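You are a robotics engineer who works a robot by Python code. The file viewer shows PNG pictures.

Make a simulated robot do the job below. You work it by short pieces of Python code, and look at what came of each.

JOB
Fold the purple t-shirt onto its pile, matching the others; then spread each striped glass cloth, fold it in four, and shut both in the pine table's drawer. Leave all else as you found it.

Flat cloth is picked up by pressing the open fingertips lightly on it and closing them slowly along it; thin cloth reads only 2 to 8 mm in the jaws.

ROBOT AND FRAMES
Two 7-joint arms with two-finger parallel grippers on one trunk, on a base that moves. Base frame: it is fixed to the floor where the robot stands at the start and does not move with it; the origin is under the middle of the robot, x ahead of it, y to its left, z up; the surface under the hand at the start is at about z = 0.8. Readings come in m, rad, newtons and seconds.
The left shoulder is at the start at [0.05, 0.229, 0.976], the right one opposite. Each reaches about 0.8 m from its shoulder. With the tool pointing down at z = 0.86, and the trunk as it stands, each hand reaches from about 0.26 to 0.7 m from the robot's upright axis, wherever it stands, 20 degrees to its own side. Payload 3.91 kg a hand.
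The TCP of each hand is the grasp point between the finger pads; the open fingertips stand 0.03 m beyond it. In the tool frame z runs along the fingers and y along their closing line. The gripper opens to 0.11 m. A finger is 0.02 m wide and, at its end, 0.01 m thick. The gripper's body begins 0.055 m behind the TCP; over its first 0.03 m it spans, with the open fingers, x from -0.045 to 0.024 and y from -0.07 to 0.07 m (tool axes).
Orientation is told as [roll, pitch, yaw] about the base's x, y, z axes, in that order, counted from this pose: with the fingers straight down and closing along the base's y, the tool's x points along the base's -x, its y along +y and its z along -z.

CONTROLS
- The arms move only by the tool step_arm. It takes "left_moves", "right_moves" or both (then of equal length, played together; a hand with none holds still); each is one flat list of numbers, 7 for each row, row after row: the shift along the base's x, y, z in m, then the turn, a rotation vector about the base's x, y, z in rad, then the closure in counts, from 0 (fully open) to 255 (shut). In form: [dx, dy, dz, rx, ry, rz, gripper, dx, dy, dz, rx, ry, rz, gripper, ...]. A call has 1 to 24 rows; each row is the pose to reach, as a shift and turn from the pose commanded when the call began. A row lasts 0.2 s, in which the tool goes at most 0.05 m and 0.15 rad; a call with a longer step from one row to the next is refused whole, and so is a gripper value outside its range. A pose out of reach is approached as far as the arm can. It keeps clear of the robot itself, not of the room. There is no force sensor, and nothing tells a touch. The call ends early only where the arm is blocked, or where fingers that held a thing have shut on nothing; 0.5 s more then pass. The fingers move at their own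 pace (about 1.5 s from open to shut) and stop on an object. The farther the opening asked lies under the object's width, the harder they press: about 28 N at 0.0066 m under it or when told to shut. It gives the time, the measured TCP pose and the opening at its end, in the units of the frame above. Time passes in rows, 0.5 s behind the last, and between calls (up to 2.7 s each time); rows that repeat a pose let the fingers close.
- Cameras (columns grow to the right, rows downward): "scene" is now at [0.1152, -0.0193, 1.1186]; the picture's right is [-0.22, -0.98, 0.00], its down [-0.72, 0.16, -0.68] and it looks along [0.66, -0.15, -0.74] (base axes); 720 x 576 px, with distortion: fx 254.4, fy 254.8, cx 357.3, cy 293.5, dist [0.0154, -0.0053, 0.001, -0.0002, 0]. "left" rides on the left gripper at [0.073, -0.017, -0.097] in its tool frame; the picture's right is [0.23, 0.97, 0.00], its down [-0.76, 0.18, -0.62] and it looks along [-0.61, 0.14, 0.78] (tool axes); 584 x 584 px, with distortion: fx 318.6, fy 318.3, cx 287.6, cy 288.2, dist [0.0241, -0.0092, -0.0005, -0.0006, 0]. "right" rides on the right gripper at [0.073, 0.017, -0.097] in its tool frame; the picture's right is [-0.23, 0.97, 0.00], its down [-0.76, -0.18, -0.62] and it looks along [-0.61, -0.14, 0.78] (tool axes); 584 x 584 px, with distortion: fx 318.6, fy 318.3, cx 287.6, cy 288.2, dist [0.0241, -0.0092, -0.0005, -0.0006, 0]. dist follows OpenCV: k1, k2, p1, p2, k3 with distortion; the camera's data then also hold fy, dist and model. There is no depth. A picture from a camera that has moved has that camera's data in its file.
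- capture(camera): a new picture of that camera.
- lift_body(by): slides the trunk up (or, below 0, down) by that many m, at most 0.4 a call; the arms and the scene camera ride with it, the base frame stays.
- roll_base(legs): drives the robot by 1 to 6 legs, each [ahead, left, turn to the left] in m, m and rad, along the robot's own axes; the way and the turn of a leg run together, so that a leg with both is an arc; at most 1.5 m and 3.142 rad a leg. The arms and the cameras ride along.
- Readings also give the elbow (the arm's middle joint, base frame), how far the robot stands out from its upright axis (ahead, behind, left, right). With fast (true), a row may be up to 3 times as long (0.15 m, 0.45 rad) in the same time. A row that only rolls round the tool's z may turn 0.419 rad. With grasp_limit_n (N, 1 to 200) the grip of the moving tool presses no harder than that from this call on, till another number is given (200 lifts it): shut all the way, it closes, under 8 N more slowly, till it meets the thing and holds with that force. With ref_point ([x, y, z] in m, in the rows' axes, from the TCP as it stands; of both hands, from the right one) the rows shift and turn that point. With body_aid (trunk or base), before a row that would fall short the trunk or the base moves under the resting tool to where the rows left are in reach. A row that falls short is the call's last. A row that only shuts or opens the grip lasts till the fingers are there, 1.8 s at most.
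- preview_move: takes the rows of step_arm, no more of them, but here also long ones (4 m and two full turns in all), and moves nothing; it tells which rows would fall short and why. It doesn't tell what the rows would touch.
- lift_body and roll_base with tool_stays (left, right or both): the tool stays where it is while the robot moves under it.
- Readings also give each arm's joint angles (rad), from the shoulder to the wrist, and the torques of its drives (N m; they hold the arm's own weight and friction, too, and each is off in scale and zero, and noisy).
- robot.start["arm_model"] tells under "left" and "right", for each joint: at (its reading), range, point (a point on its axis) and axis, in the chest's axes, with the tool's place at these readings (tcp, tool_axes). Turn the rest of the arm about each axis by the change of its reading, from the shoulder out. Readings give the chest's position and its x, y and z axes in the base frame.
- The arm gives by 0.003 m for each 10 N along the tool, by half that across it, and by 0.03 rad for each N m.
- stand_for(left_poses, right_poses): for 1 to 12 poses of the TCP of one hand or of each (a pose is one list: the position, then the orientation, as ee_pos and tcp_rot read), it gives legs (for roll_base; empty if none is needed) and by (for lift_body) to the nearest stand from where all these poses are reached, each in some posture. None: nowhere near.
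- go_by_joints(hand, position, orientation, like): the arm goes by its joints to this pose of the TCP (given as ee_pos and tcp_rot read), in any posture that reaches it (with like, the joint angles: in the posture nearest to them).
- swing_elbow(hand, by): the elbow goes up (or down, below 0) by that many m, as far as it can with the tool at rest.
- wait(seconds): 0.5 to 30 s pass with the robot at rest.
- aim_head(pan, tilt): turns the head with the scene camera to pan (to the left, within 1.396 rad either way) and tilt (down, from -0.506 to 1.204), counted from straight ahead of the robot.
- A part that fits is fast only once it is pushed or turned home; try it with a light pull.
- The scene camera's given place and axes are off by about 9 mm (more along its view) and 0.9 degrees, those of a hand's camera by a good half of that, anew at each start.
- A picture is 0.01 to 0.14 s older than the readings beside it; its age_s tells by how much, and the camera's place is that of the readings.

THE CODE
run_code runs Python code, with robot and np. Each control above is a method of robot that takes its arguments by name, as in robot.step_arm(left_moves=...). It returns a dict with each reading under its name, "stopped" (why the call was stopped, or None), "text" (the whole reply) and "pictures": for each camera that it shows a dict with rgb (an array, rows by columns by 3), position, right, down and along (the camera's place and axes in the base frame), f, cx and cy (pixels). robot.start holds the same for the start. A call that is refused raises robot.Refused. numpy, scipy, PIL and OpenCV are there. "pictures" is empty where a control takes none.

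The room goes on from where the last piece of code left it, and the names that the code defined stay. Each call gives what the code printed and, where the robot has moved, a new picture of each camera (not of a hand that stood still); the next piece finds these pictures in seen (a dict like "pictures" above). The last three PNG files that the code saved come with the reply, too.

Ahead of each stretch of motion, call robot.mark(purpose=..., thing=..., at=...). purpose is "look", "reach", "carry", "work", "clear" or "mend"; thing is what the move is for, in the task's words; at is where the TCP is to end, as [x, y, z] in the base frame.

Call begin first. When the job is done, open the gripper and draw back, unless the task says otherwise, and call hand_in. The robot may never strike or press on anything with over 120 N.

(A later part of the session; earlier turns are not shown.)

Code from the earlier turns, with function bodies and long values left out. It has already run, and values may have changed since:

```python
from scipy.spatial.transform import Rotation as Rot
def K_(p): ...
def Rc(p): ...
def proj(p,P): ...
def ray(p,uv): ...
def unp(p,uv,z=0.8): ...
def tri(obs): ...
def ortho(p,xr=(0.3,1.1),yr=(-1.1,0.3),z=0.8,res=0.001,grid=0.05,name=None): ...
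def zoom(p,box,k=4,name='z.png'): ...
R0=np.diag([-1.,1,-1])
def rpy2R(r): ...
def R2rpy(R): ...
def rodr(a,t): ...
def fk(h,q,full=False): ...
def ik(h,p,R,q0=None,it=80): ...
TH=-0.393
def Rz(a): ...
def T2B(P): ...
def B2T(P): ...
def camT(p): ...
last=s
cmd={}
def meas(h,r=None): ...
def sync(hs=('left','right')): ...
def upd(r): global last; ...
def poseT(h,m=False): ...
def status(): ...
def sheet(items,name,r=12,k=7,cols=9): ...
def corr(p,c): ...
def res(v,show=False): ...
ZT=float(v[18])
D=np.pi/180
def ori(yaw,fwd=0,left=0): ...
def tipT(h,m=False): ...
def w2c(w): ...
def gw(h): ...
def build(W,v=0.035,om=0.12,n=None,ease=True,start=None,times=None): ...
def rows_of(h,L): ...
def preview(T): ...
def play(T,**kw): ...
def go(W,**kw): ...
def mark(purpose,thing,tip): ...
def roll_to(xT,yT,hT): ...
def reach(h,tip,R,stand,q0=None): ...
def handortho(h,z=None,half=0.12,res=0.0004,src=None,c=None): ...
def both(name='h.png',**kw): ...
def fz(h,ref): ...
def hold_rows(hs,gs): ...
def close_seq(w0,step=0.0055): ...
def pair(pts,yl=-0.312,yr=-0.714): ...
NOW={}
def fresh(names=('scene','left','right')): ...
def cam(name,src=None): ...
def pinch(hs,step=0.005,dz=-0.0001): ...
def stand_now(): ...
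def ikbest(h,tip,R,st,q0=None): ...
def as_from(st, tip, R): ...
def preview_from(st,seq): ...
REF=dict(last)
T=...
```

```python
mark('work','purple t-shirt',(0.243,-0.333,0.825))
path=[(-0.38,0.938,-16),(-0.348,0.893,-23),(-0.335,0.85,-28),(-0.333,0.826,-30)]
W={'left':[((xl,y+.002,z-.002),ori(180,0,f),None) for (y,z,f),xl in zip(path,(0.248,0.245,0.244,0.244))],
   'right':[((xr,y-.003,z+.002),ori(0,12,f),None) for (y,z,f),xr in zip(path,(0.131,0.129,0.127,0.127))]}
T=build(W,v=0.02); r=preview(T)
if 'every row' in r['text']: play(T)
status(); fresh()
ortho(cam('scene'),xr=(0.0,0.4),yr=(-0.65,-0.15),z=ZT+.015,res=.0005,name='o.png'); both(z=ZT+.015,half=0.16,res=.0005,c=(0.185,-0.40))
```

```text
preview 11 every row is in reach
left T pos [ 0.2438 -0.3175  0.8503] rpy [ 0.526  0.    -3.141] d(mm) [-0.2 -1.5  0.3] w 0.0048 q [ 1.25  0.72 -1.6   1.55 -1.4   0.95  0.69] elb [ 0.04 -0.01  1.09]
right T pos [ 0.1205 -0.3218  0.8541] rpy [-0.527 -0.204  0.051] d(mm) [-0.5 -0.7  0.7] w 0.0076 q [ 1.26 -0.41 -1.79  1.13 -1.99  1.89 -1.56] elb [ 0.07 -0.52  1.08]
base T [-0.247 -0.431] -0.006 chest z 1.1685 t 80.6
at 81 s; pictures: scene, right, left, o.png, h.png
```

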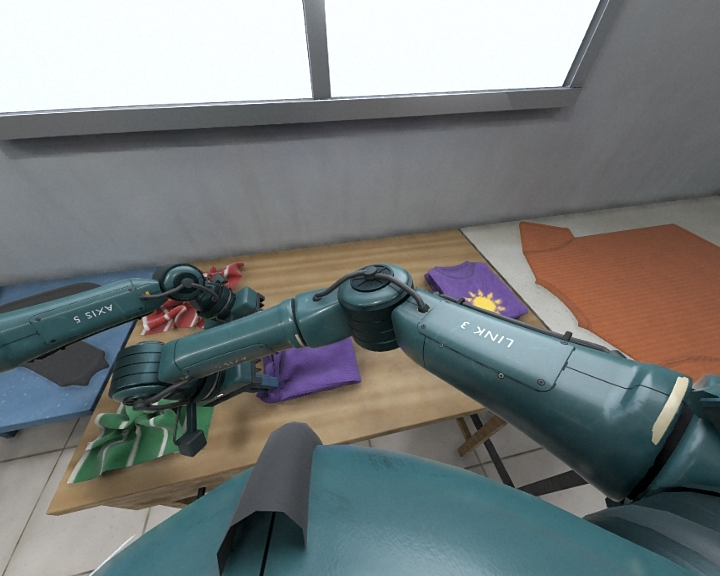

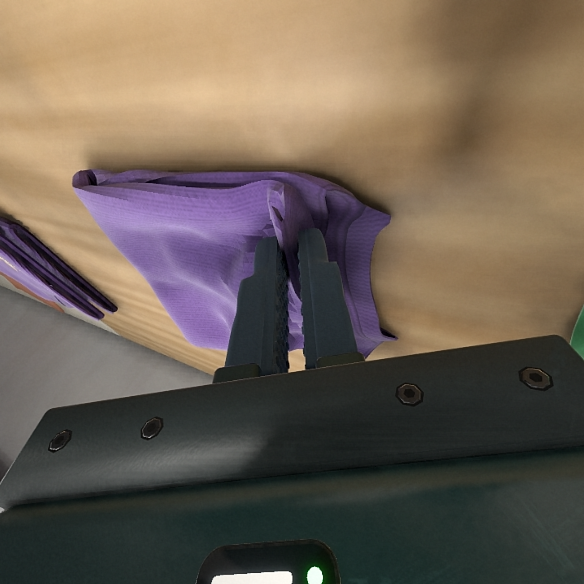

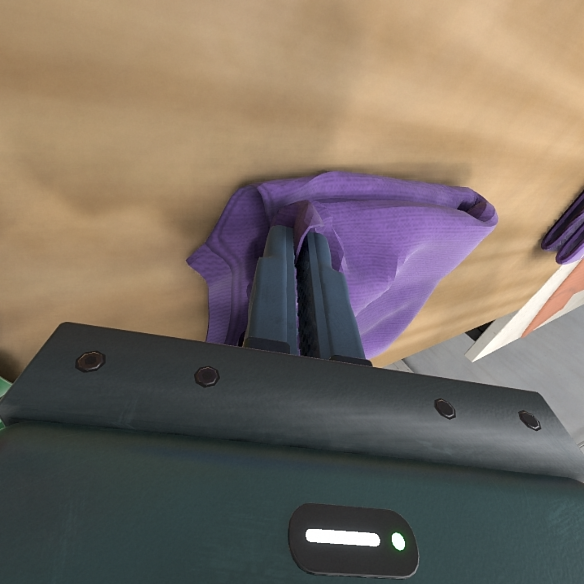

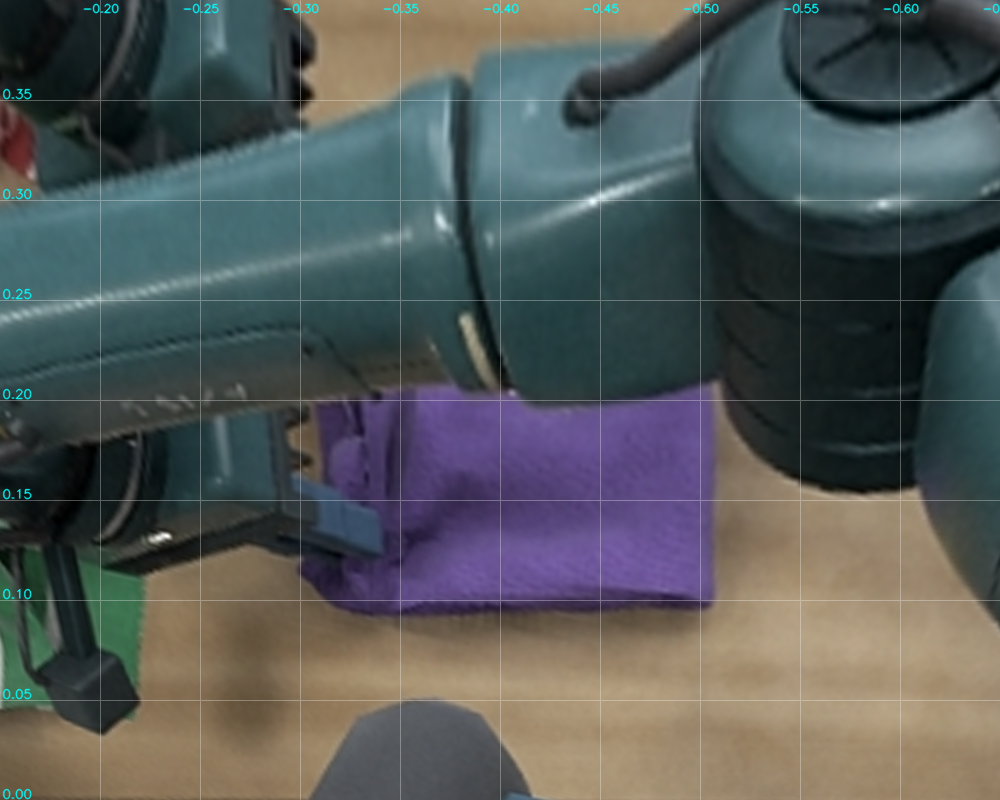

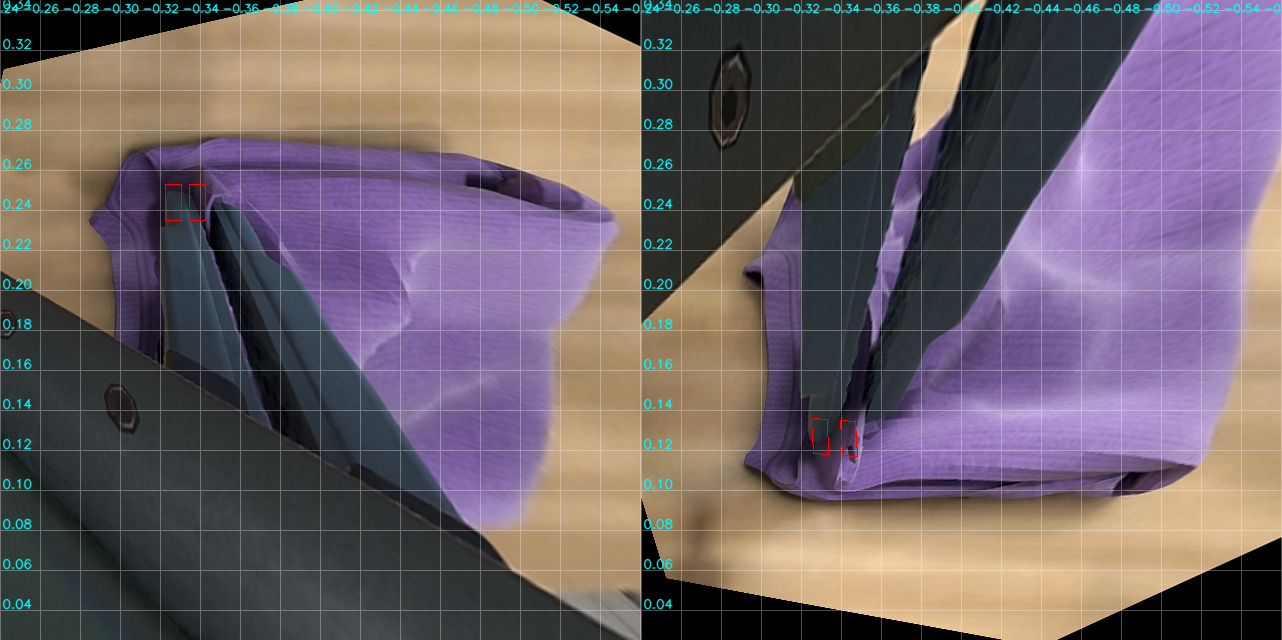

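```python
mark('clear','purple t-shirt',(0.244,-0.31,0.88))
W={'left':[((0.244,-0.328,0.829),None,0.024),((0.244,-0.303,0.838),ori(180,0,-24),0.026),((0.246,-0.32,0.885),ori(180,0,-14),0.03),((0.255,-0.45,0.90),ori(180,0,4),0.045)],
   'right':[((0.127,-0.333,0.833),None,0.024),((0.127,-0.308,0.842),ori(0,12,-22),0.026),((0.124,-0.325,0.889),ori(0,12,-13),0.03),((0.12,-0.49,0.90),ori(0,12,6),0.045)]}
T=build(W,v=0.03,times=[3,2.5,0,0]); r=preview(T)
if 'every row' in r['text']: play(T)
status(); fresh()
ortho(cam('scene'),xr=(0.0,0.4),yr=(-0.65,-0.15),z=ZT+.015,res=.0005,name='o.png'); both(z=ZT+.015,half=0.16,res=.0005,c=(0.185,-0.42))
```

```text
preview 15 every row is in reach
left T pos [ 0.2546 -0.4529  0.9299] rpy [-0.07   0.     3.138] d(mm) [-0.4 -0.8 -0. ] w 0.0456 q [ 1.57  0.07 -1.73  1.22 -1.55  1.48  1.16] elb [ 0.12 -0.2   1.16]
right T pos [ 0.1136 -0.4939  0.9294] rpy [ 0.106 -0.208 -0.015] d(mm) [-0.2 -0.8  0.2] w 0.0436 q [ 1.36  0.58 -1.56  2.2  -1.99  1.5  -1.52] elb [ 0.07 -0.81  1.11]
base T [-0.247 -0.431] -0.006 chest z 1.168 t 84.3
at 84 s; pictures: scene, right, left, o.png, h.png
```

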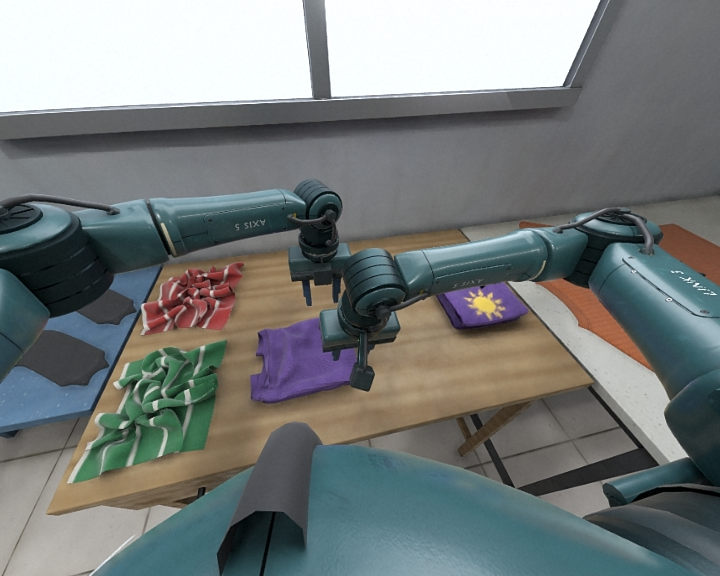

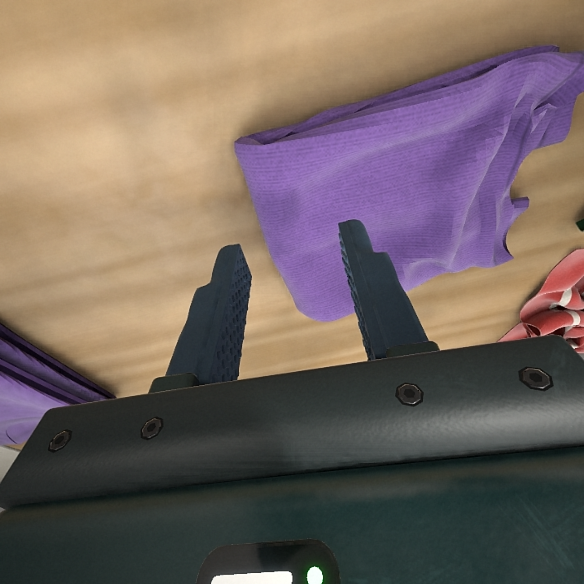

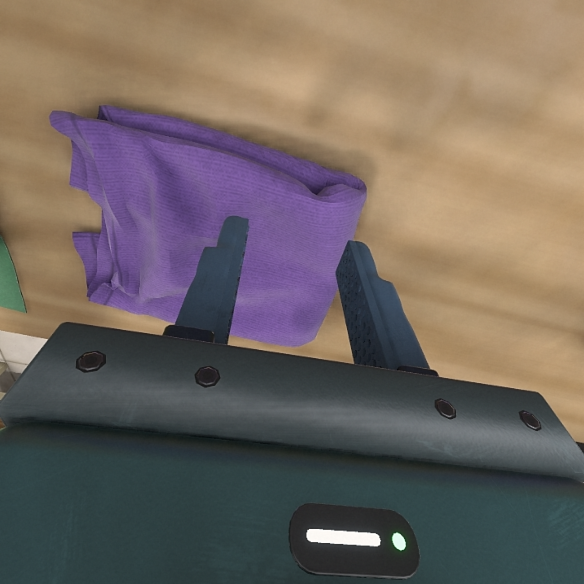

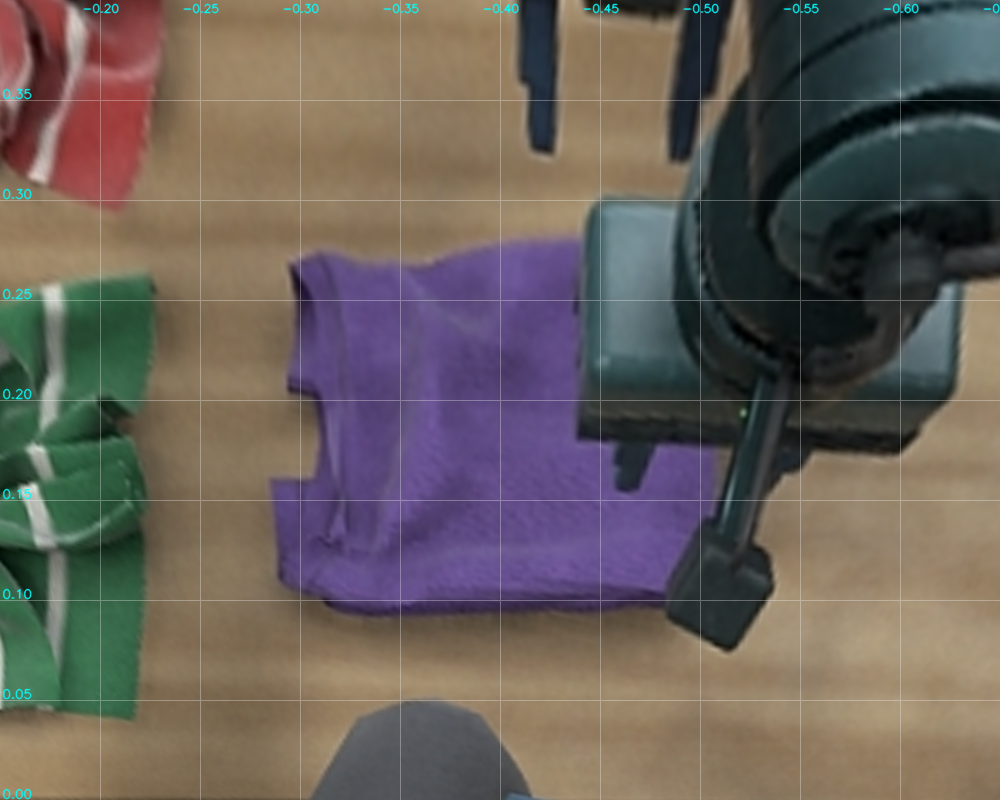

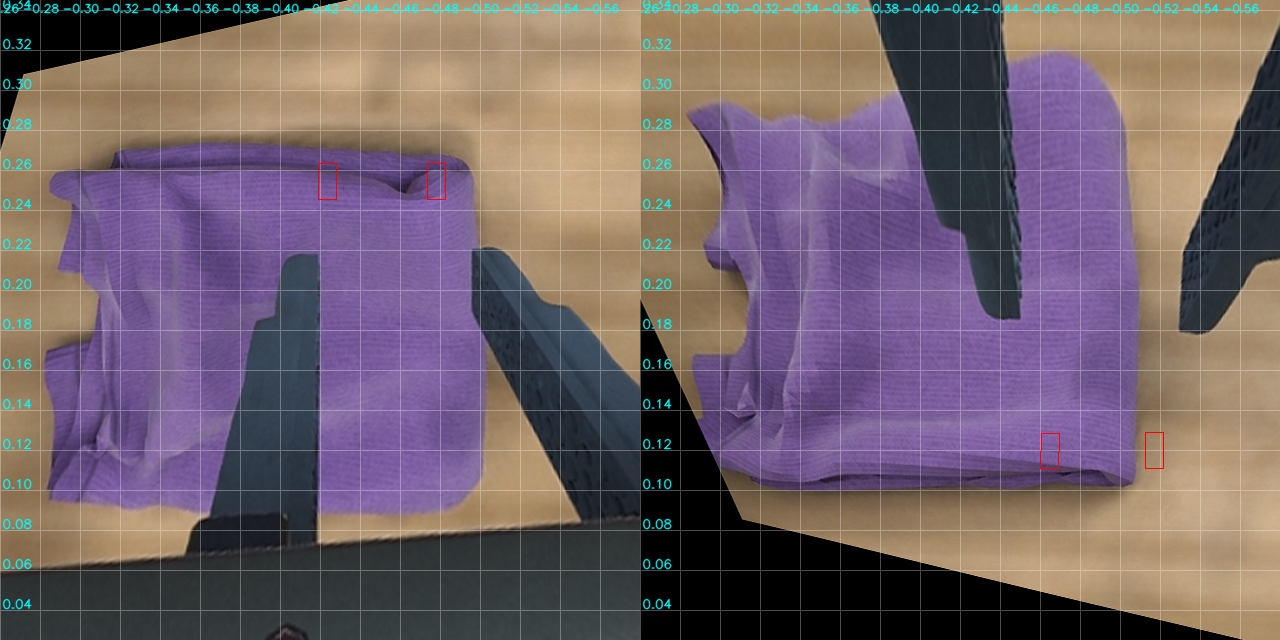

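```python
def rotz_about(tip,R,c,a,shift=(0,0,0)):
    A=Rz(a*D); return A@(np.array(tip)-c)+c+np.array(shift),A@R
def Rx(a): return rodr([1,0,0],a*D)
def Ry(a): return rodr([0,1,0],a*D)
def track(h,seq,q):
    o=[]
    for tip,R,st in seq:
        q,e=reach(h,tip,R,st,q); o.append('%.3f[q2 %.1f q5 %.1f q6 %.1f q7 %.2f]'%(e,q[1],q[4],q[5],q[6]))
    return o
SB=stand_now()
for SC in [(-0.245,-0.65,0,1.167),(-0.245,-0.65,-0.15,1.167)]:
  for h,x,y,yaws,lean in (('left',0.243,-0.479,(180,),0),('right',0.126,-0.489,(0,-30,-180),12)):
    for yw in yaws:
        q=np.array(last[h+'_joint angles']); q[6]+= (np.radians(-yw) if h=='right' else 0)
        base=Ry(-lean)@Rz(yw*D)@R0; dx=x-0.185
        seq=[((x,y,0.806),Rx(15)@base,SB),((x,y+0.1,1.05),Rx(15)@base,SB)]
        for a,c,z,t,st in ((30,(0.22,-0.44),1.08,18,SB),(60,(0.26,-0.5),1.08,22,SB),(60,(0.26,-0.73),1.08,22,SC),(90,(0.37,-0.848),1.06,35,SC),(90,(0.27,-0.848),0.95,33,SC),(90,(0.18,-0.848),0.855,30,SC)):
            A=Rz(a*D); seq.append((np.array([c[0],c[1],z])+A@[dx,0,0],A@Rx(t)@base,st))
        print(SC[2],h,yw); print('  ',' '.join(track(h,seq,q)))
```

```text
0 left 180
   0.000[q2 -0.2 q5 -1.6 q6 1.5 q7 1.14] 0.000[q2 0.2 q5 -1.4 q6 1.8 q7 1.14] 0.000[q2 -0.1 q5 -1.3 q6 2.0 q7 1.39] 0.024[q2 -0.4 q5 -0.6 q6 2.0 q7 1.62] 0.030[q2 -0.4 q5 -0.7 q6 2.0 q7 1.66] 0.154[q2 -0.4 q5 -1.5 q6 2.0 q7 2.30] 0.075[q2 -0.4 q5 -1.0 q6 1.8 q7 2.37] 0.022[q2 -0.4 q5 -1.5 q6 1.7 q7 2.50]
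0 right 0
   0.000[q2 0.7 q5 -2.2 q6 1.2 q7 -1.58] 0.000[q2 0.3 q5 -1.7 q6 1.6 q7 -1.42] 0.000[q2 0.6 q5 -1.4 q6 1.6 q7 -2.29] 0.038[q2 0.5 q5 -1.4 q6 2.0 q7 -2.96] 0.041[q2 0.5 q5 -1.4 q6 2.0 q7 -2.96] 0.291[q2 0.6 q5 -1.3 q6 2.0 q7 -2.96] 0.249[q2 0.7 q5 -1.2 q6 2.0 q7 -2.96] 0.223[q2 0.7 q5 -1.5 q6 2.0 q7 -2.96]
0 right -30
   0.000[q2 0.7 q5 -2.2 q6 1.2 q7 -1.06] 0.000[q2 0.3 q5 -1.7 q6 1.6 q7 -0.90] 0.000[q2 0.6 q5 -1.4 q6 1.6 q7 -1.77] 0.000[q2 0.6 q5 -1.3 q6 1.8 q7 -2.66] 0.000[q2 0.6 q5 -1.3 q6 1.9 q7 -2.68] 0.197[q2 0.6 q5 -1.2 q6 2.0 q7 -2.96] 0.144[q2 0.7 q5 -1.3 q6 2.0 q7 -2.96] 0.120[q2 0.8 q5 -1.5 q6 2.0 q7 -2.96]
0 right -180
   0.000[q2 0.7 q5 -2.2 q6 1.2 q7 1.56] 0.000[q2 0.3 q5 -1.7 q6 1.6 q7 1.72] 0.000[q2 0.6 q5 -1.4 q6 1.6 q7 0.85] 0.000[q2 0.6 q5 -1.3 q6 1.8 q7 -0.05] 0.000[q2 0.6 q5 -1.3 q6 1.9 q7 -0.06] 0.081[q2 0.2 q5 -0.4 q6 2.0 q7 -1.44] 0.000[q2 0.3 q5 -0.4 q6 1.8 q7 -1.42] 0.000[q2 0.6 q5 -0.6 q6 1.3 q7 -1.27]
-0.15 left 180
   0.000[q2 -0.2 q5 -1.6 q6 1.5 q7 1.14] 0.000[q2 0.2 q5 -1.4 q6 1.8 q7 1.14] 0.000[q2 -0.1 q5 -1.3 q6 2.0 q7 1.39] 0.024[q2 -0.4 q5 -0.6 q6 2.0 q7 1.62] 0.002[q2 -0.2 q5 -0.5 q6 2.0 q7 1.66] 0.134[q2 -0.3 q5 -0.2 q6 2.0 q7 2.26] 0.050[q2 -0.4 q5 -0.3 q6 1.9 q7 2.25] 0.000[q2 -0.3 q5 -0.4 q6 1.5 q7 2.37]
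-0.15 right 0
   0.000[q2 0.7 q5 -2.2 q6 1.2 q7 -1.58] 0.000[q2 0.3 q5 -1.7 q6 1.6 q7 -1.42] 0.000[q2 0.6 q5 -1.4 q6 1.6 q7 -2.29] 0.038[q2 0.5 q5 -1.4 q6 2.0 q7 -2.96] 0.062[q2 0.3 q5 -1.4 q6 2.0 q7 -2.96] 0.312[q2 0.4 q5 -1.3 q6 2.0 q7 -2.96] 0.268[q2 0.5 q5 -1.2 q6 2.0 q7 -2.96] 0.238[q2 0.6 q5 -1.5 q6 2.0 q7 -2.96]
-0.15 right -30
   0.000[q2 0.7 q5 -2.2 q6 1.2 q7 -1.06] 0.000[q2 0.3 q5 -1.7 q6 1.6 q7 -0.90] 0.000[q2 0.6 q5 -1.4 q6 1.6 q7 -1.77] 0.000[q2 0.6 q5 -1.3 q6 1.8 q7 -2.66] 0.000[q2 0.4 q5 -1.3 q6 1.9 q7 -2.79] 0.221[q2 0.4 q5 -1.4 q6 2.0 q7 -2.96] 0.162[q2 0.5 q5 -1.4 q6 2.0 q7 -2.96] 0.134[q2 0.6 q5 -1.6 q6 2.0 q7 -2.96]
-0.15 right -180
   0.000[q2 0.7 q5 -2.2 q6 1.2 q7 1.56] 0.000[q2 0.3 q5 -1.7 q6 1.6 q7 1.72] 0.000[q2 0.6 q5 -1.4 q6 1.6 q7 0.85] 0.000[q2 0.6 q5 -1.3 q6 1.8 q7 -0.05] 0.000[q2 0.4 q5 -1.3 q6 1.9 q7 -0.17] 0.108[q2 0.0 q5 -0.4 q6 2.0 q7 -1.45] 0.010[q2 0.0 q5 -0.4 q6 2.0 q7 -1.52] 0.000[q2 0.3 q5 -0.5 q6 1.4 q7 -1.35]
at 84 s; pictures: none, as the robot has not moved
```

```python
for SC in [(-0.245,-0.65,0,1.167),(-0.245,-0.65,-0.12,1.167)]:
  for h,x,y,yaws,leans in (('left',0.243,-0.479,(180,),(0,-8)),('right',0.126,-0.489,(0,-30,-180),(12,))):
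    for yw in yaws:
      for lean in leans:
        q=np.array(last[h+'_joint angles']); q[6]+= (np.radians(-yw) if h=='right' else 0)
        base=Ry(-lean)@Rz(yw*D)@R0; dx=x-0.185
        seq=[((x,y,0.806),Rx(15)@base,SB),((x,y+0.1,1.05),Rx(0)@base,SB)]
        for a,c,z,t,st in ((30,(0.24,-0.44),1.08,-10,SB),(60,(0.28,-0.5),1.08,-20,SB),(60,(0.28,-0.73),1.08,-20,SC),(90,(0.37,-0.848),1.06,-35,SC),(90,(0.27,-0.848),0.95,-33,SC),(90,(0.18,-0.848),0.855,-30,SC)):
            A=Rz(a*D); seq.append((np.array([c[0],c[1],z])+A@[dx,0,0],A@Rx(t)@base,st))
        print(SC[2],h,yw,lean); print('  ',' '.join(track(h,seq,q)))
```

```text
0 left 180 0
   0.000[q2 -0.2 q5 -1.6 q6 1.5 q7 1.14] 0.000[q2 0.3 q5 -1.4 q6 1.7 q7 1.12] 0.000[q2 0.3 q5 -1.4 q6 1.6 q7 1.54] 0.000[q2 0.2 q5 -1.5 q6 1.4 q7 2.19] 0.000[q2 0.2 q5 -1.5 q6 1.4 q7 2.19] 0.000[q2 -0.3 q5 -1.8 q6 1.3 q7 2.74] 0.000[q2 -0.2 q5 -2.5 q6 1.7 q7 2.95] 0.001[q2 -0.2 q5 -2.8 q6 1.8 q7 2.96]
0 left 180 -8
   0.000[q2 -0.3 q5 -1.5 q6 1.6 q7 0.97] 0.000[q2 0.3 q5 -1.3 q6 1.8 q7 1.04] 0.000[q2 0.3 q5 -1.3 q6 1.6 q7 1.44] 0.000[q2 0.3 q5 -1.4 q6 1.3 q7 2.09] 0.000[q2 0.2 q5 -1.4 q6 1.3 q7 2.10] 0.000[q2 -0.2 q5 -1.7 q6 1.2 q7 2.76] 0.000[q2 -0.1 q5 -2.4 q6 1.5 q7 2.96] 0.000[q2 -0.1 q5 -2.8 q6 1.7 q7 2.96]
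0 right 0 12
   0.000[q2 0.7 q5 -2.2 q6 1.2 q7 -1.58] 0.000[q2 0.1 q5 -1.6 q6 1.8 q7 -1.44] 0.000[q2 0.3 q5 -1.6 q6 1.9 q7 -2.23] 0.003[q2 0.6 q5 -1.6 q6 1.4 q7 -2.96] 0.007[q2 0.7 q5 -1.6 q6 1.4 q7 -2.96] 0.106[q2 0.7 q5 -2.3 q6 0.5 q7 -2.96] 0.064[q2 0.9 q5 -2.4 q6 0.6 q7 -2.96] 0.035[q2 1.1 q5 -2.7 q6 0.7 q7 -2.96]
0 right -30 12
   0.000[q2 0.7 q5 -2.2 q6 1.2 q7 -1.06] 0.000[q2 0.1 q5 -1.6 q6 1.8 q7 -0.92] 0.000[q2 0.3 q5 -1.6 q6 1.9 q7 -1.70] 0.000[q2 0.6 q5 -1.8 q6 1.7 q7 -2.49] 0.000[q2 0.7 q5 -1.8 q6 1.7 q7 -2.51] 0.061[q2 0.7 q5 -1.8 q6 0.5 q7 -2.96] 0.014[q2 1.0 q5 -2.0 q6 0.6 q7 -2.96] 0.000[q2 1.2 q5 -2.4 q6 0.6 q7 -2.81]
0 right -180 12
   0.000[q2 0.7 q5 -2.2 q6 1.2 q7 1.56] 0.000[q2 0.1 q5 -1.6 q6 1.8 q7 1.70] 0.000[q2 0.3 q5 -1.6 q6 1.9 q7 0.91] 0.000[q2 0.6 q5 -1.8 q6 1.7 q7 0.13] 0.000[q2 0.7 q5 -1.8 q6 1.7 q7 0.11] 0.000[q2 0.9 q5 -1.8 q6 1.2 q7 -0.96] 0.000[q2 1.2 q5 -2.0 q6 1.0 q7 -0.72] 0.000[q2 1.3 q5 -2.3 q6 0.9 q7 -0.51]
-0.12 left 180 0
   0.000[q2 -0.2 q5 -1.6 q6 1.5 q7 1.14] 0.000[q2 0.3 q5 -1.4 q6 1.7 q7 1.12] 0.000[q2 0.3 q5 -1.4 q6 1.6 q7 1.54] 0.000[q2 0.2 q5 -1.5 q6 1.4 q7 2.19] 0.000[q2 0.4 q5 -1.5 q6 1.4 q7 2.28] 0.000[q2 -0.1 q5 -1.8 q6 1.3 q7 2.86] 0.000[q2 -0.1 q5 -2.6 q6 1.8 q7 2.96] 0.012[q2 -0.1 q5 -2.8 q6 1.8 q7 2.96]
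-0.12 left 180 -8
   0.000[q2 -0.3 q5 -1.5 q6 1.6 q7 0.97] 0.000[q2 0.3 q5 -1.3 q6 1.8 q7 1.04] 0.000[q2 0.3 q5 -1.3 q6 1.6 q7 1.44] 0.000[q2 0.3 q5 -1.4 q6 1.3 q7 2.09] 0.000[q2 0.4 q5 -1.4 q6 1.3 q7 2.19] 0.000[q2 0.0 q5 -1.8 q6 1.2 q7 2.88] 0.000[q2 0.0 q5 -2.5 q6 1.6 q7 2.96] 0.006[q2 0.0 q5 -2.8 q6 1.7 q7 2.96]
-0.12 right 0 12
   0.000[q2 0.7 q5 -2.2 q6 1.2 q7 -1.58] 0.000[q2 0.1 q5 -1.6 q6 1.8 q7 -1.44] 0.000[q2 0.3 q5 -1.6 q6 1.9 q7 -2.23] 0.003[q2 0.6 q5 -1.6 q6 1.4 q7 -2.96] 0.040[q2 0.5 q5 -1.5 q6 1.3 q7 -2.96] 0.100[q2 0.5 q5 -2.2 q6 0.4 q7 -2.96] 0.054[q2 0.7 q5 -2.4 q6 0.5 q7 -2.96] 0.025[q2 0.9 q5 -2.6 q6 0.6 q7 -2.96]
-0.12 right -30 12
   0.000[q2 0.7 q5 -2.2 q6 1.2 q7 -1.06] 0.000[q2 0.1 q5 -1.6 q6 1.8 q7 -0.92] 0.000[q2 0.3 q5 -1.6 q6 1.9 q7 -1.70] 0.000[q2 0.6 q5 -1.8 q6 1.7 q7 -2.49] 0.000[q2 0.5 q5 -1.8 q6 1.7 q7 -2.57] 0.065[q2 0.5 q5 -1.7 q6 0.4 q7 -2.96] 0.013[q2 0.7 q5 -1.9 q6 0.5 q7 -2.96] 0.000[q2 0.9 q5 -2.4 q6 0.5 q7 -2.71]
-0.12 right -180 12
   0.000[q2 0.7 q5 -2.2 q6 1.2 q7 1.56] 0.000[q2 0.1 q5 -1.6 q6 1.8 q7 1.70] 0.000[q2 0.3 q5 -1.6 q6 1.9 q7 0.91] 0.000[q2 0.6 q5 -1.8 q6 1.7 q7 0.13] 0.000[q2 0.5 q5 -1.8 q6 1.7 q7 0.05] 0.000[q2 0.7 q5 -1.8 q6 1.2 q7 -1.01] 0.000[q2 1.0 q5 -2.0 q6 1.0 q7 -0.77] 0.000[q2 1.1 q5 -2.2 q6 0.9 q7 -0.59]
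at 84 s; pictures: none, as the robot has not moved
```

```python
BL=Ry(8)@Rz(np.pi)@R0
def BRr(yw): return Ry(-14)@Rz(yw*D)@R0
mark('reach','purple t-shirt',(0.243,-0.479,0.845))
W={'left':[((0.26,-0.46,0.895),Rx(8)@BL,0.046),((0.256,-0.47,0.88),Rx(12)@BL,0.046),((0.243,-0.479,0.848),Rx(15)@BL,0.046)],
   'right':[((0.115,-0.495,0.89),Rx(9)@BRr(-60),0.046),((0.117,-0.493,0.875),Rx(12)@BRr(-120),0.046),((0.126,-0.489,0.848),Rx(15)@BRr(-180),0.046)]}
T=build(W,om=0.143,ease=False); r=preview(T)
if 'every row' in r['text']: play(T)
status(); fresh(); both(z=ZT+.012)
```

```text
preview 23 right hand would fall short: row 23 (row 23: joint 3, 7 at its end (1 is at the shoulder); short by 0.002 m and 0.803 rad; another posture of the arm reaches the last pose; with body_aid the robot looks for a place from which the rows are in reach)
left T pos [ 0.2546 -0.4529  0.9299] rpy [-0.07   0.     3.138] d(mm) [-0.4 -0.8 -0. ] w 0.0456 q [ 1.57  0.07 -1.73  1.22 -1.55  1.48  1.16] elb [ 0.12 -0.2   1.16]
right T pos [ 0.1136 -0.4939  0.9294] rpy [ 0.106 -0.208 -0.015] d(mm) [-0.2 -0.8  0.2] w 0.0436 q [ 1.36  0.58 -1.56  2.2  -1.99  1.5  -1.52] elb [ 0.07 -0.81  1.11]
base T [-0.247 -0.431] -0.006 chest z 1.168 t 84.3
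at 84 s; pictures: scene, h.png
```

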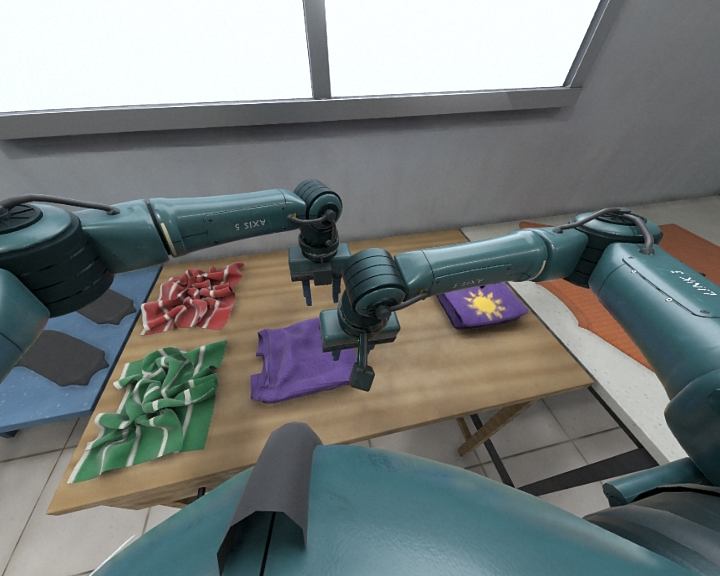

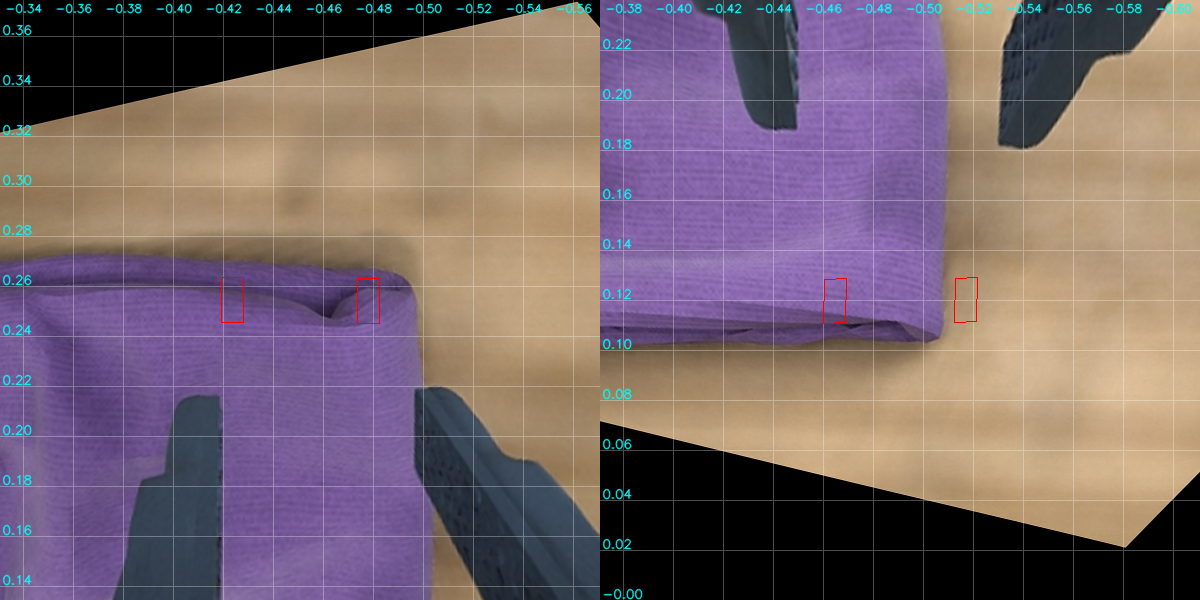

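```python
def rows_of(h,L):
    p0,R_=cmd[h]; out=[]; prev=np.zeros(3)
    for p,R,g in L:
        rv=Rot.from_matrix(Rz(TH)@R@R_.T).as_rotvec(); a=np.linalg.norm(rv)
        if a>1e-6:
            alt=rv*(a-2*np.pi)/a
            if np.linalg.norm(alt-prev)<np.linalg.norm(rv-prev): rv=alt
        prev=rv; out+=list(T2B(p)-p0)+list(rv)+[g]
    return [float(x) for x in out]
r=preview(T)
if 'every row' in r['text']: play(T)
status(); fresh(); both(z=ZT+.012)
```

```text
preview 23 every row is in reach
left T pos [ 0.2475 -0.488   0.8768] rpy [-0.265 -0.14  -3.104] d(mm) [ 0.3 -1.3  0.1] w 0.0456 q [ 1.44 -0.26 -1.82  0.71 -1.52  1.64  1.  ] elb [ 0.1  -0.3   1.13]
right T pos [ 0.1189 -0.4974  0.8762] rpy [-0.271  0.23   3.076] d(mm) [ 0.2 -0.8  0.1] w 0.0468 q [ 0.69  0.58 -1.06  2.19 -2.37  1.59  1.31] elb [-0.02 -0.82  0.97]
base T [-0.247 -0.431] -0.006 chest z 1.168 t 89.4
at 89 s; pictures: scene, right, left, h.png
```

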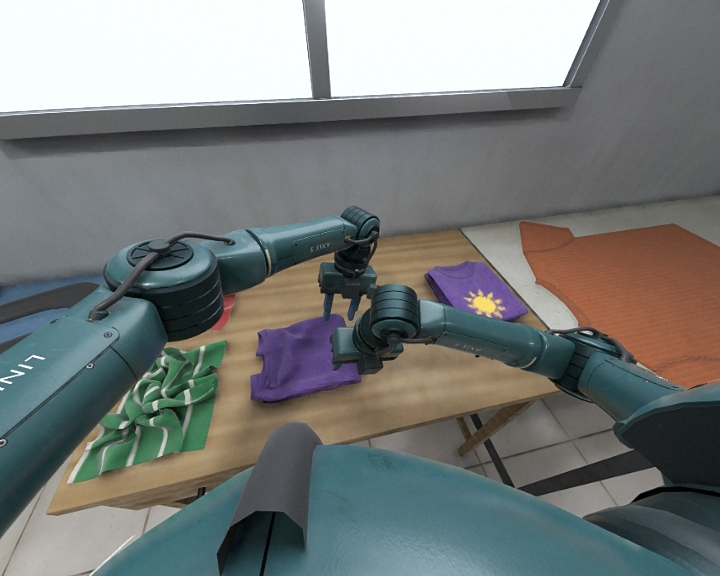

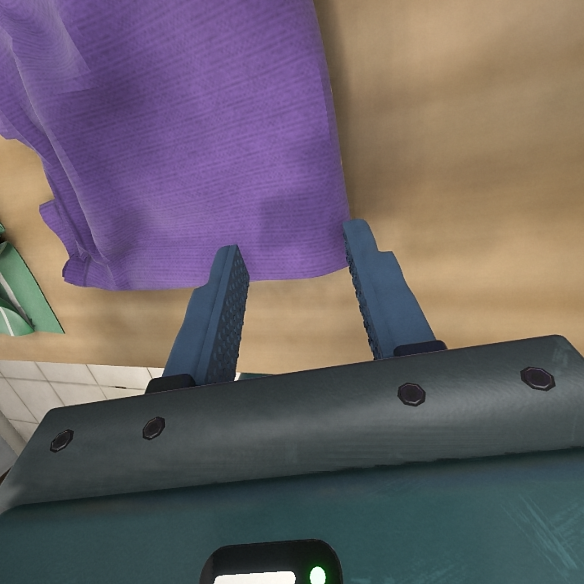

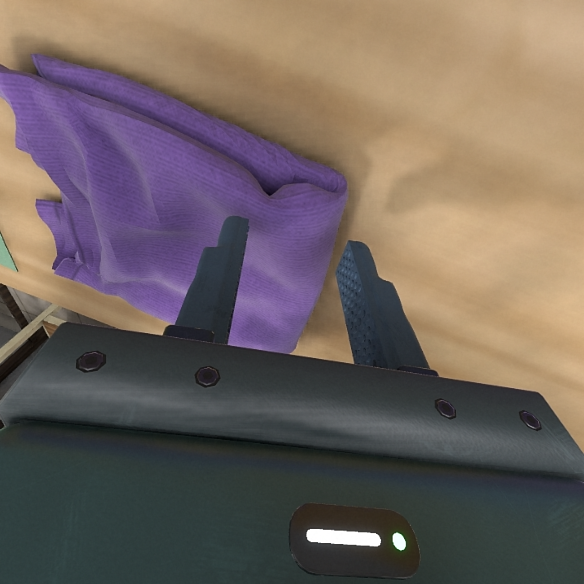

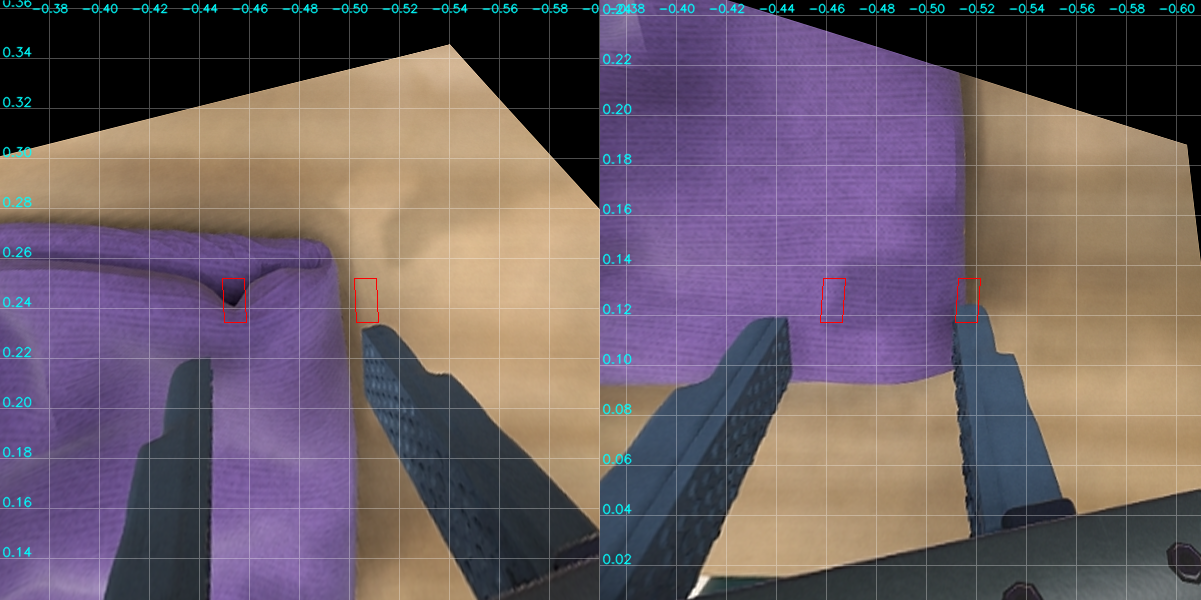

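```python
REF=dict(last)
go({'left':[((0.243,-0.479,0.825),None,None),((0.243,-0.479,0.807),None,None)],'right':[((0.122,-0.495,0.828),None,None),((0.122,-0.495,0.811),None,None)]},v=0.014); status()
print(fz('left',REF),fz('right',REF))
```

```text
left T pos [ 0.2472 -0.4884  0.8368] rpy [-0.265 -0.138 -3.104] d(mm) [-0.  -1.7  1.1] w 0.0456 q [ 1.36 -0.31 -1.85  0.6  -1.55  1.58  0.96] elb [ 0.09 -0.32  1.1 ]
right T pos [ 0.1147 -0.5034  0.8416] rpy [-0.269  0.234  3.08 ] d(mm) [ 0.  -0.9  2.5] w 0.0464 q [ 0.62  0.62 -1.09  2.16 -2.44  1.49  1.27] elb [-0.04 -0.83  0.96]
base T [-0.247 -0.431] -0.006 chest z 1.1683 t 90.6
[0.3 0.4 3.2] [2.6 2.3 5. ]
at 91 s; pictures: scene, right, left
```

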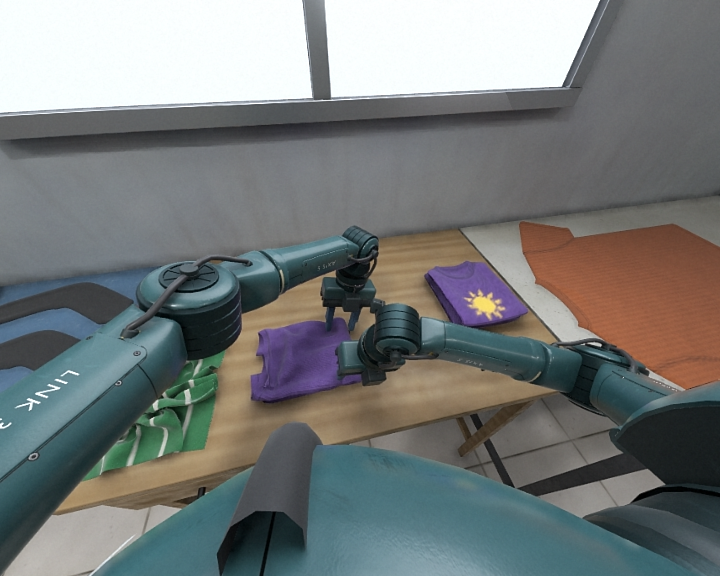

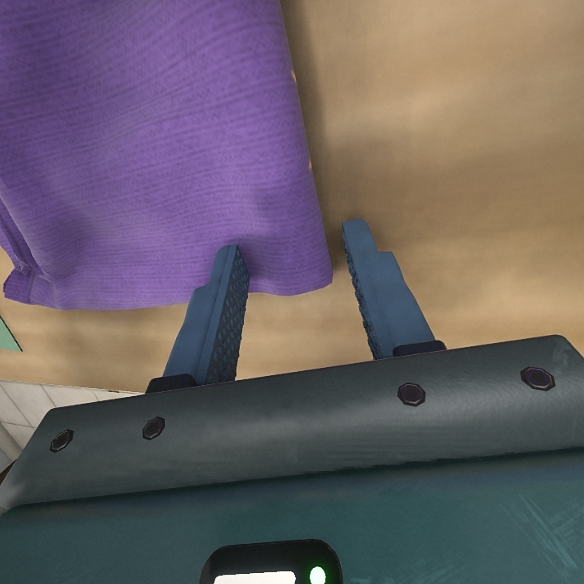

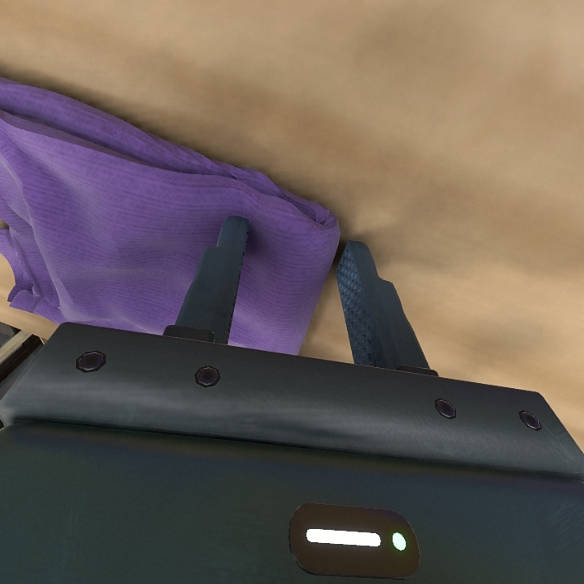

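```python
mark('carry','purple t-shirt',(0.243,-0.46,0.90))
pinch(('left','right'),step=0.0085,dz=-0.0004); status()
if min(last['left_grip_width'],last['right_grip_width'])>0.004:
    go({'left':[((0.243,-0.477,0.835),None,None),((0.243,-0.455,0.91),Rx(8)@BL,None)],'right':[((0.122,-0.493,0.839),None,None),((0.122,-0.471,0.914),Rx(8)@BRr(-180),None)]},v=0.022); status()
```

```text
left T pos [ 0.2478 -0.4871  0.8375] rpy [-0.267 -0.136 -3.104] d(mm) [ 0.7 -0.4  3.4] w 0.0088 q [ 1.36 -0.31 -1.85  0.6  -1.55  1.58  0.96] elb [ 0.09 -0.32  1.1 ]
right T pos [ 0.1147 -0.5034  0.8407] rpy [-0.274  0.241  3.078] d(mm) [ 0.  -0.9  3.2] w 0.008 q [ 0.62  0.62 -1.1   2.16 -2.44  1.48  1.28] elb [-0.04 -0.83  0.96]
base T [-0.247 -0.431] -0.006 chest z 1.1679 t 92.9
left T pos [ 0.2476 -0.4599  0.9403] rpy [-0.141 -0.14  -3.122] d(mm) [ 0.4 -0.8  0.9] w 0.0084 q [ 1.56 -0.03 -1.71  1.04 -1.45  1.64  1.08] elb [ 0.12 -0.23  1.16]
right T pos [ 0.115  -0.4762  0.9427] rpy [-0.149  0.239  3.103] d(mm) [ 0.3 -1.1 -0.1] w 0.0076 q [ 1.01  0.46 -1.17  2.2  -2.17  1.8   1.52] elb [ 0.05 -0.78  1.02]
base T [-0.247 -0.431] -0.006 chest z 1.167 t 94.6
at 95 s; pictures: scene, right, left
```

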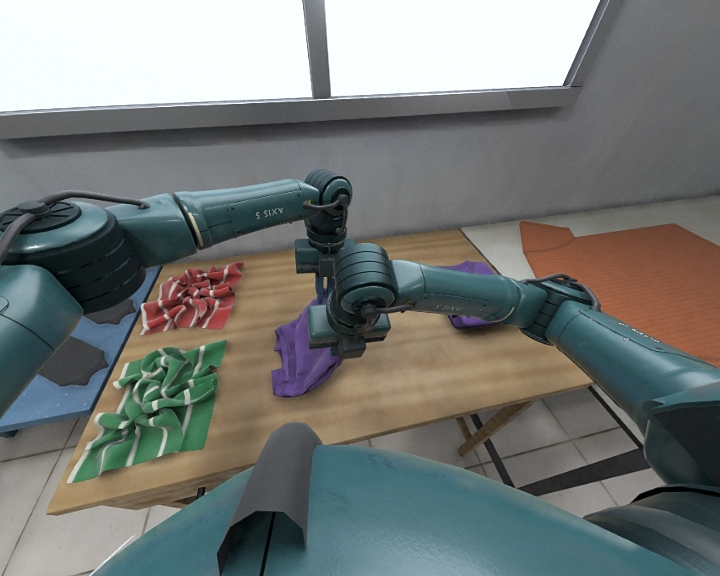

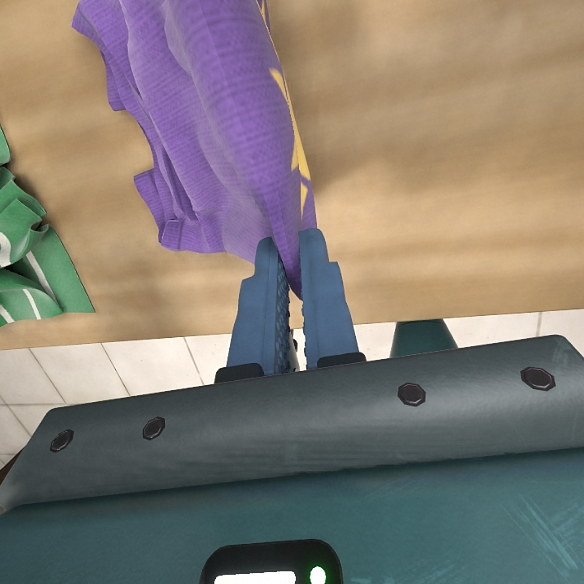

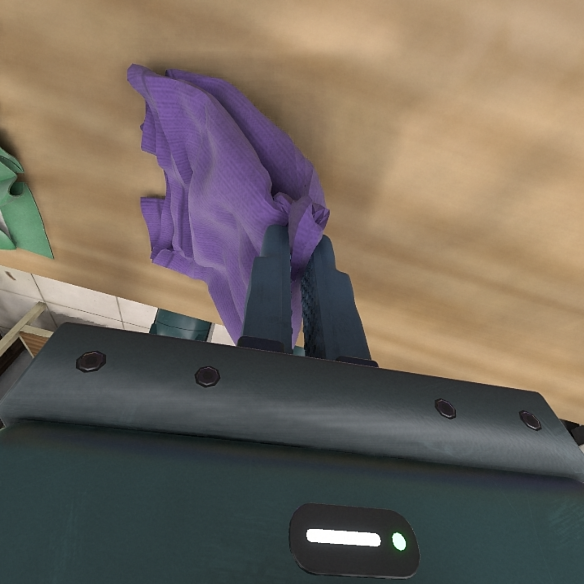

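```python
def carry_pose(a,c,z,t,sp=0.121,off=0.0,dz=0.0):
    A=Rz(a*D); C=np.array([c[0],c[1],z])
    return (C+A@[sp/2,off/2,-0.002+dz/2],A@Rx(t)@BL,None),(C+A@[-sp/2,-off/2,0.002-dz/2],A@Rx(t)@BRr(-180),None)
def carryW(L):
    ps=[carry_pose(*x) for x in L]; return {'left':[p[0] for p in ps],'right':[p[1] for p in ps]}
mark('carry','purple t-shirt',(0.35,-0.79,1.085))
T=build(carryW([(0,(0.19,-0.435),0.99,0,.121,.015),(8,(0.21,-0.43),1.05,-6,.121,.013),(45,(0.28,-0.52),1.085,-20,.121,.007),(90,(0.355,-0.63),1.088,-33,.121,0)]),v=0.028,om=0.11)
r=preview(T)
if 'every row' in r['text'] and play(T):
    status()
```

```text
preview 21 every row is in reach
left T pos [ 0.339  -0.5663  1.1107] rpy [ 0.581 -0.116 -1.651] d(mm) [ 0.2 -1.  -0.2] w 0.008 q [ 1.87 -0.17 -1.68  0.99 -1.72  1.24  2.74] elb [ 0.1  -0.27  1.25]
right T pos [ 0.3395 -0.6985  1.1143] rpy [ 0.592  0.206 -1.436] d(mm) [ 0.3 -0.8 -0.1] w 0.0072 q [ 1.7   0.96 -1.43  1.6  -1.62  1.21 -0.98] elb [-0.   -0.9   1.19]
base T [-0.247 -0.431] -0.006 chest z 1.1671 t 99.2
at 99 s; pictures: scene, right, left
```

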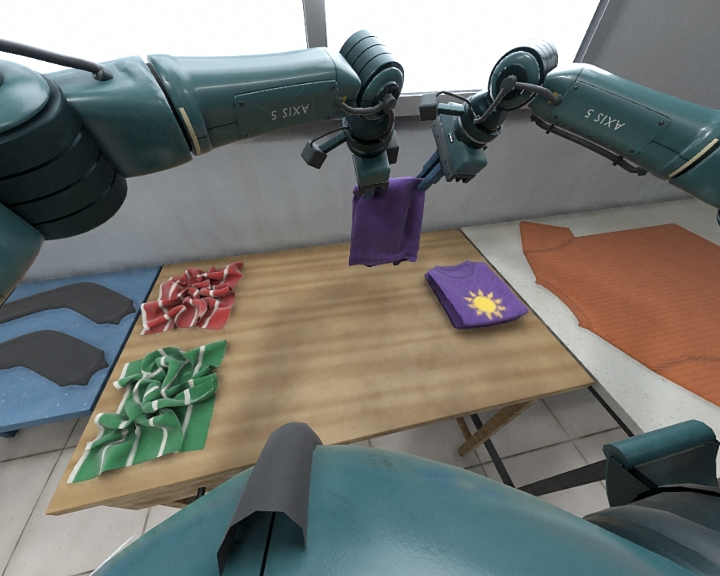

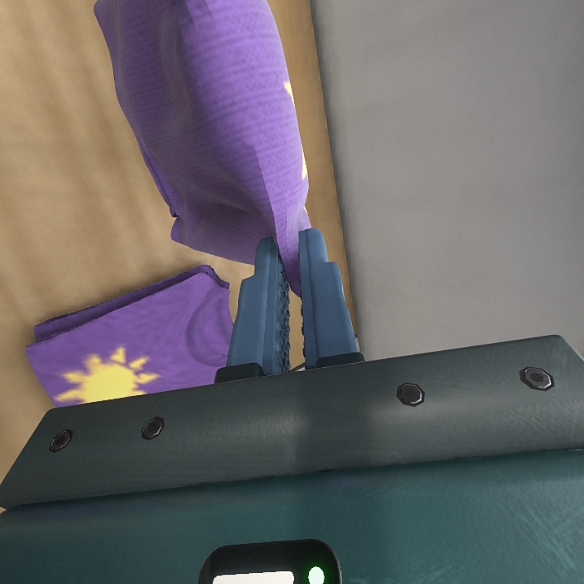

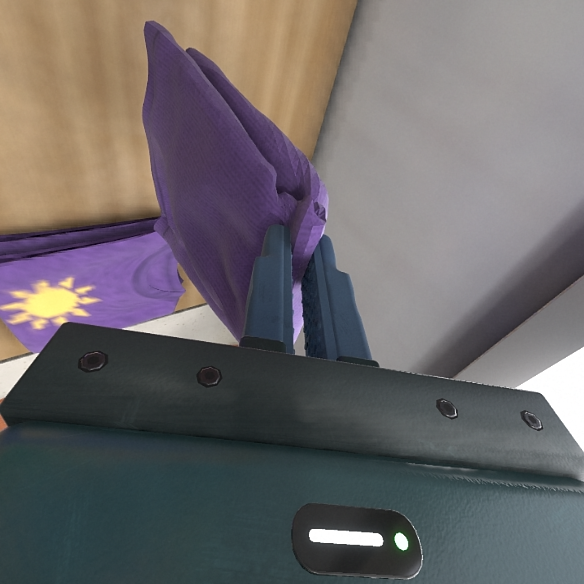

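```python
fresh()
zoom(NOW['scene'],(330,160,450,280),8,'a.png')
print(tri([(cam('scene'),(349,265)),(cam('left'),(148,21))]))
print(tri([(cam('scene'),(416,261)),(cam('right'),(171,237))]))
print(tri([(cam('scene'),(416,261)),(cam('left'),(153,226))]))
print(tipT('left',True),tipT('right',True))
ortho(cam('scene'),xr=(0.1,0.5),yr=(-1.05,-0.65),z=0.84,res=.0005,name='b.png')
```

```text
(array([ 0.33856107, -0.53002854,  0.91574034]), [0.0021875706831574475, 0.002187570683157631])
(array([ 0.33150133, -0.70238371,  0.90336131]), [0.00011914170773268064, 0.00011914170773291066])
(array([ 0.33488461, -0.7014289 ,  0.89729295]), [0.003986826146050538, 0.003986826146050579])
[ 0.35521265 -0.57055126  1.08579111] [ 0.3554     -0.69124428  1.08993156]
at 100 s; pictures: a.png, b.png
```

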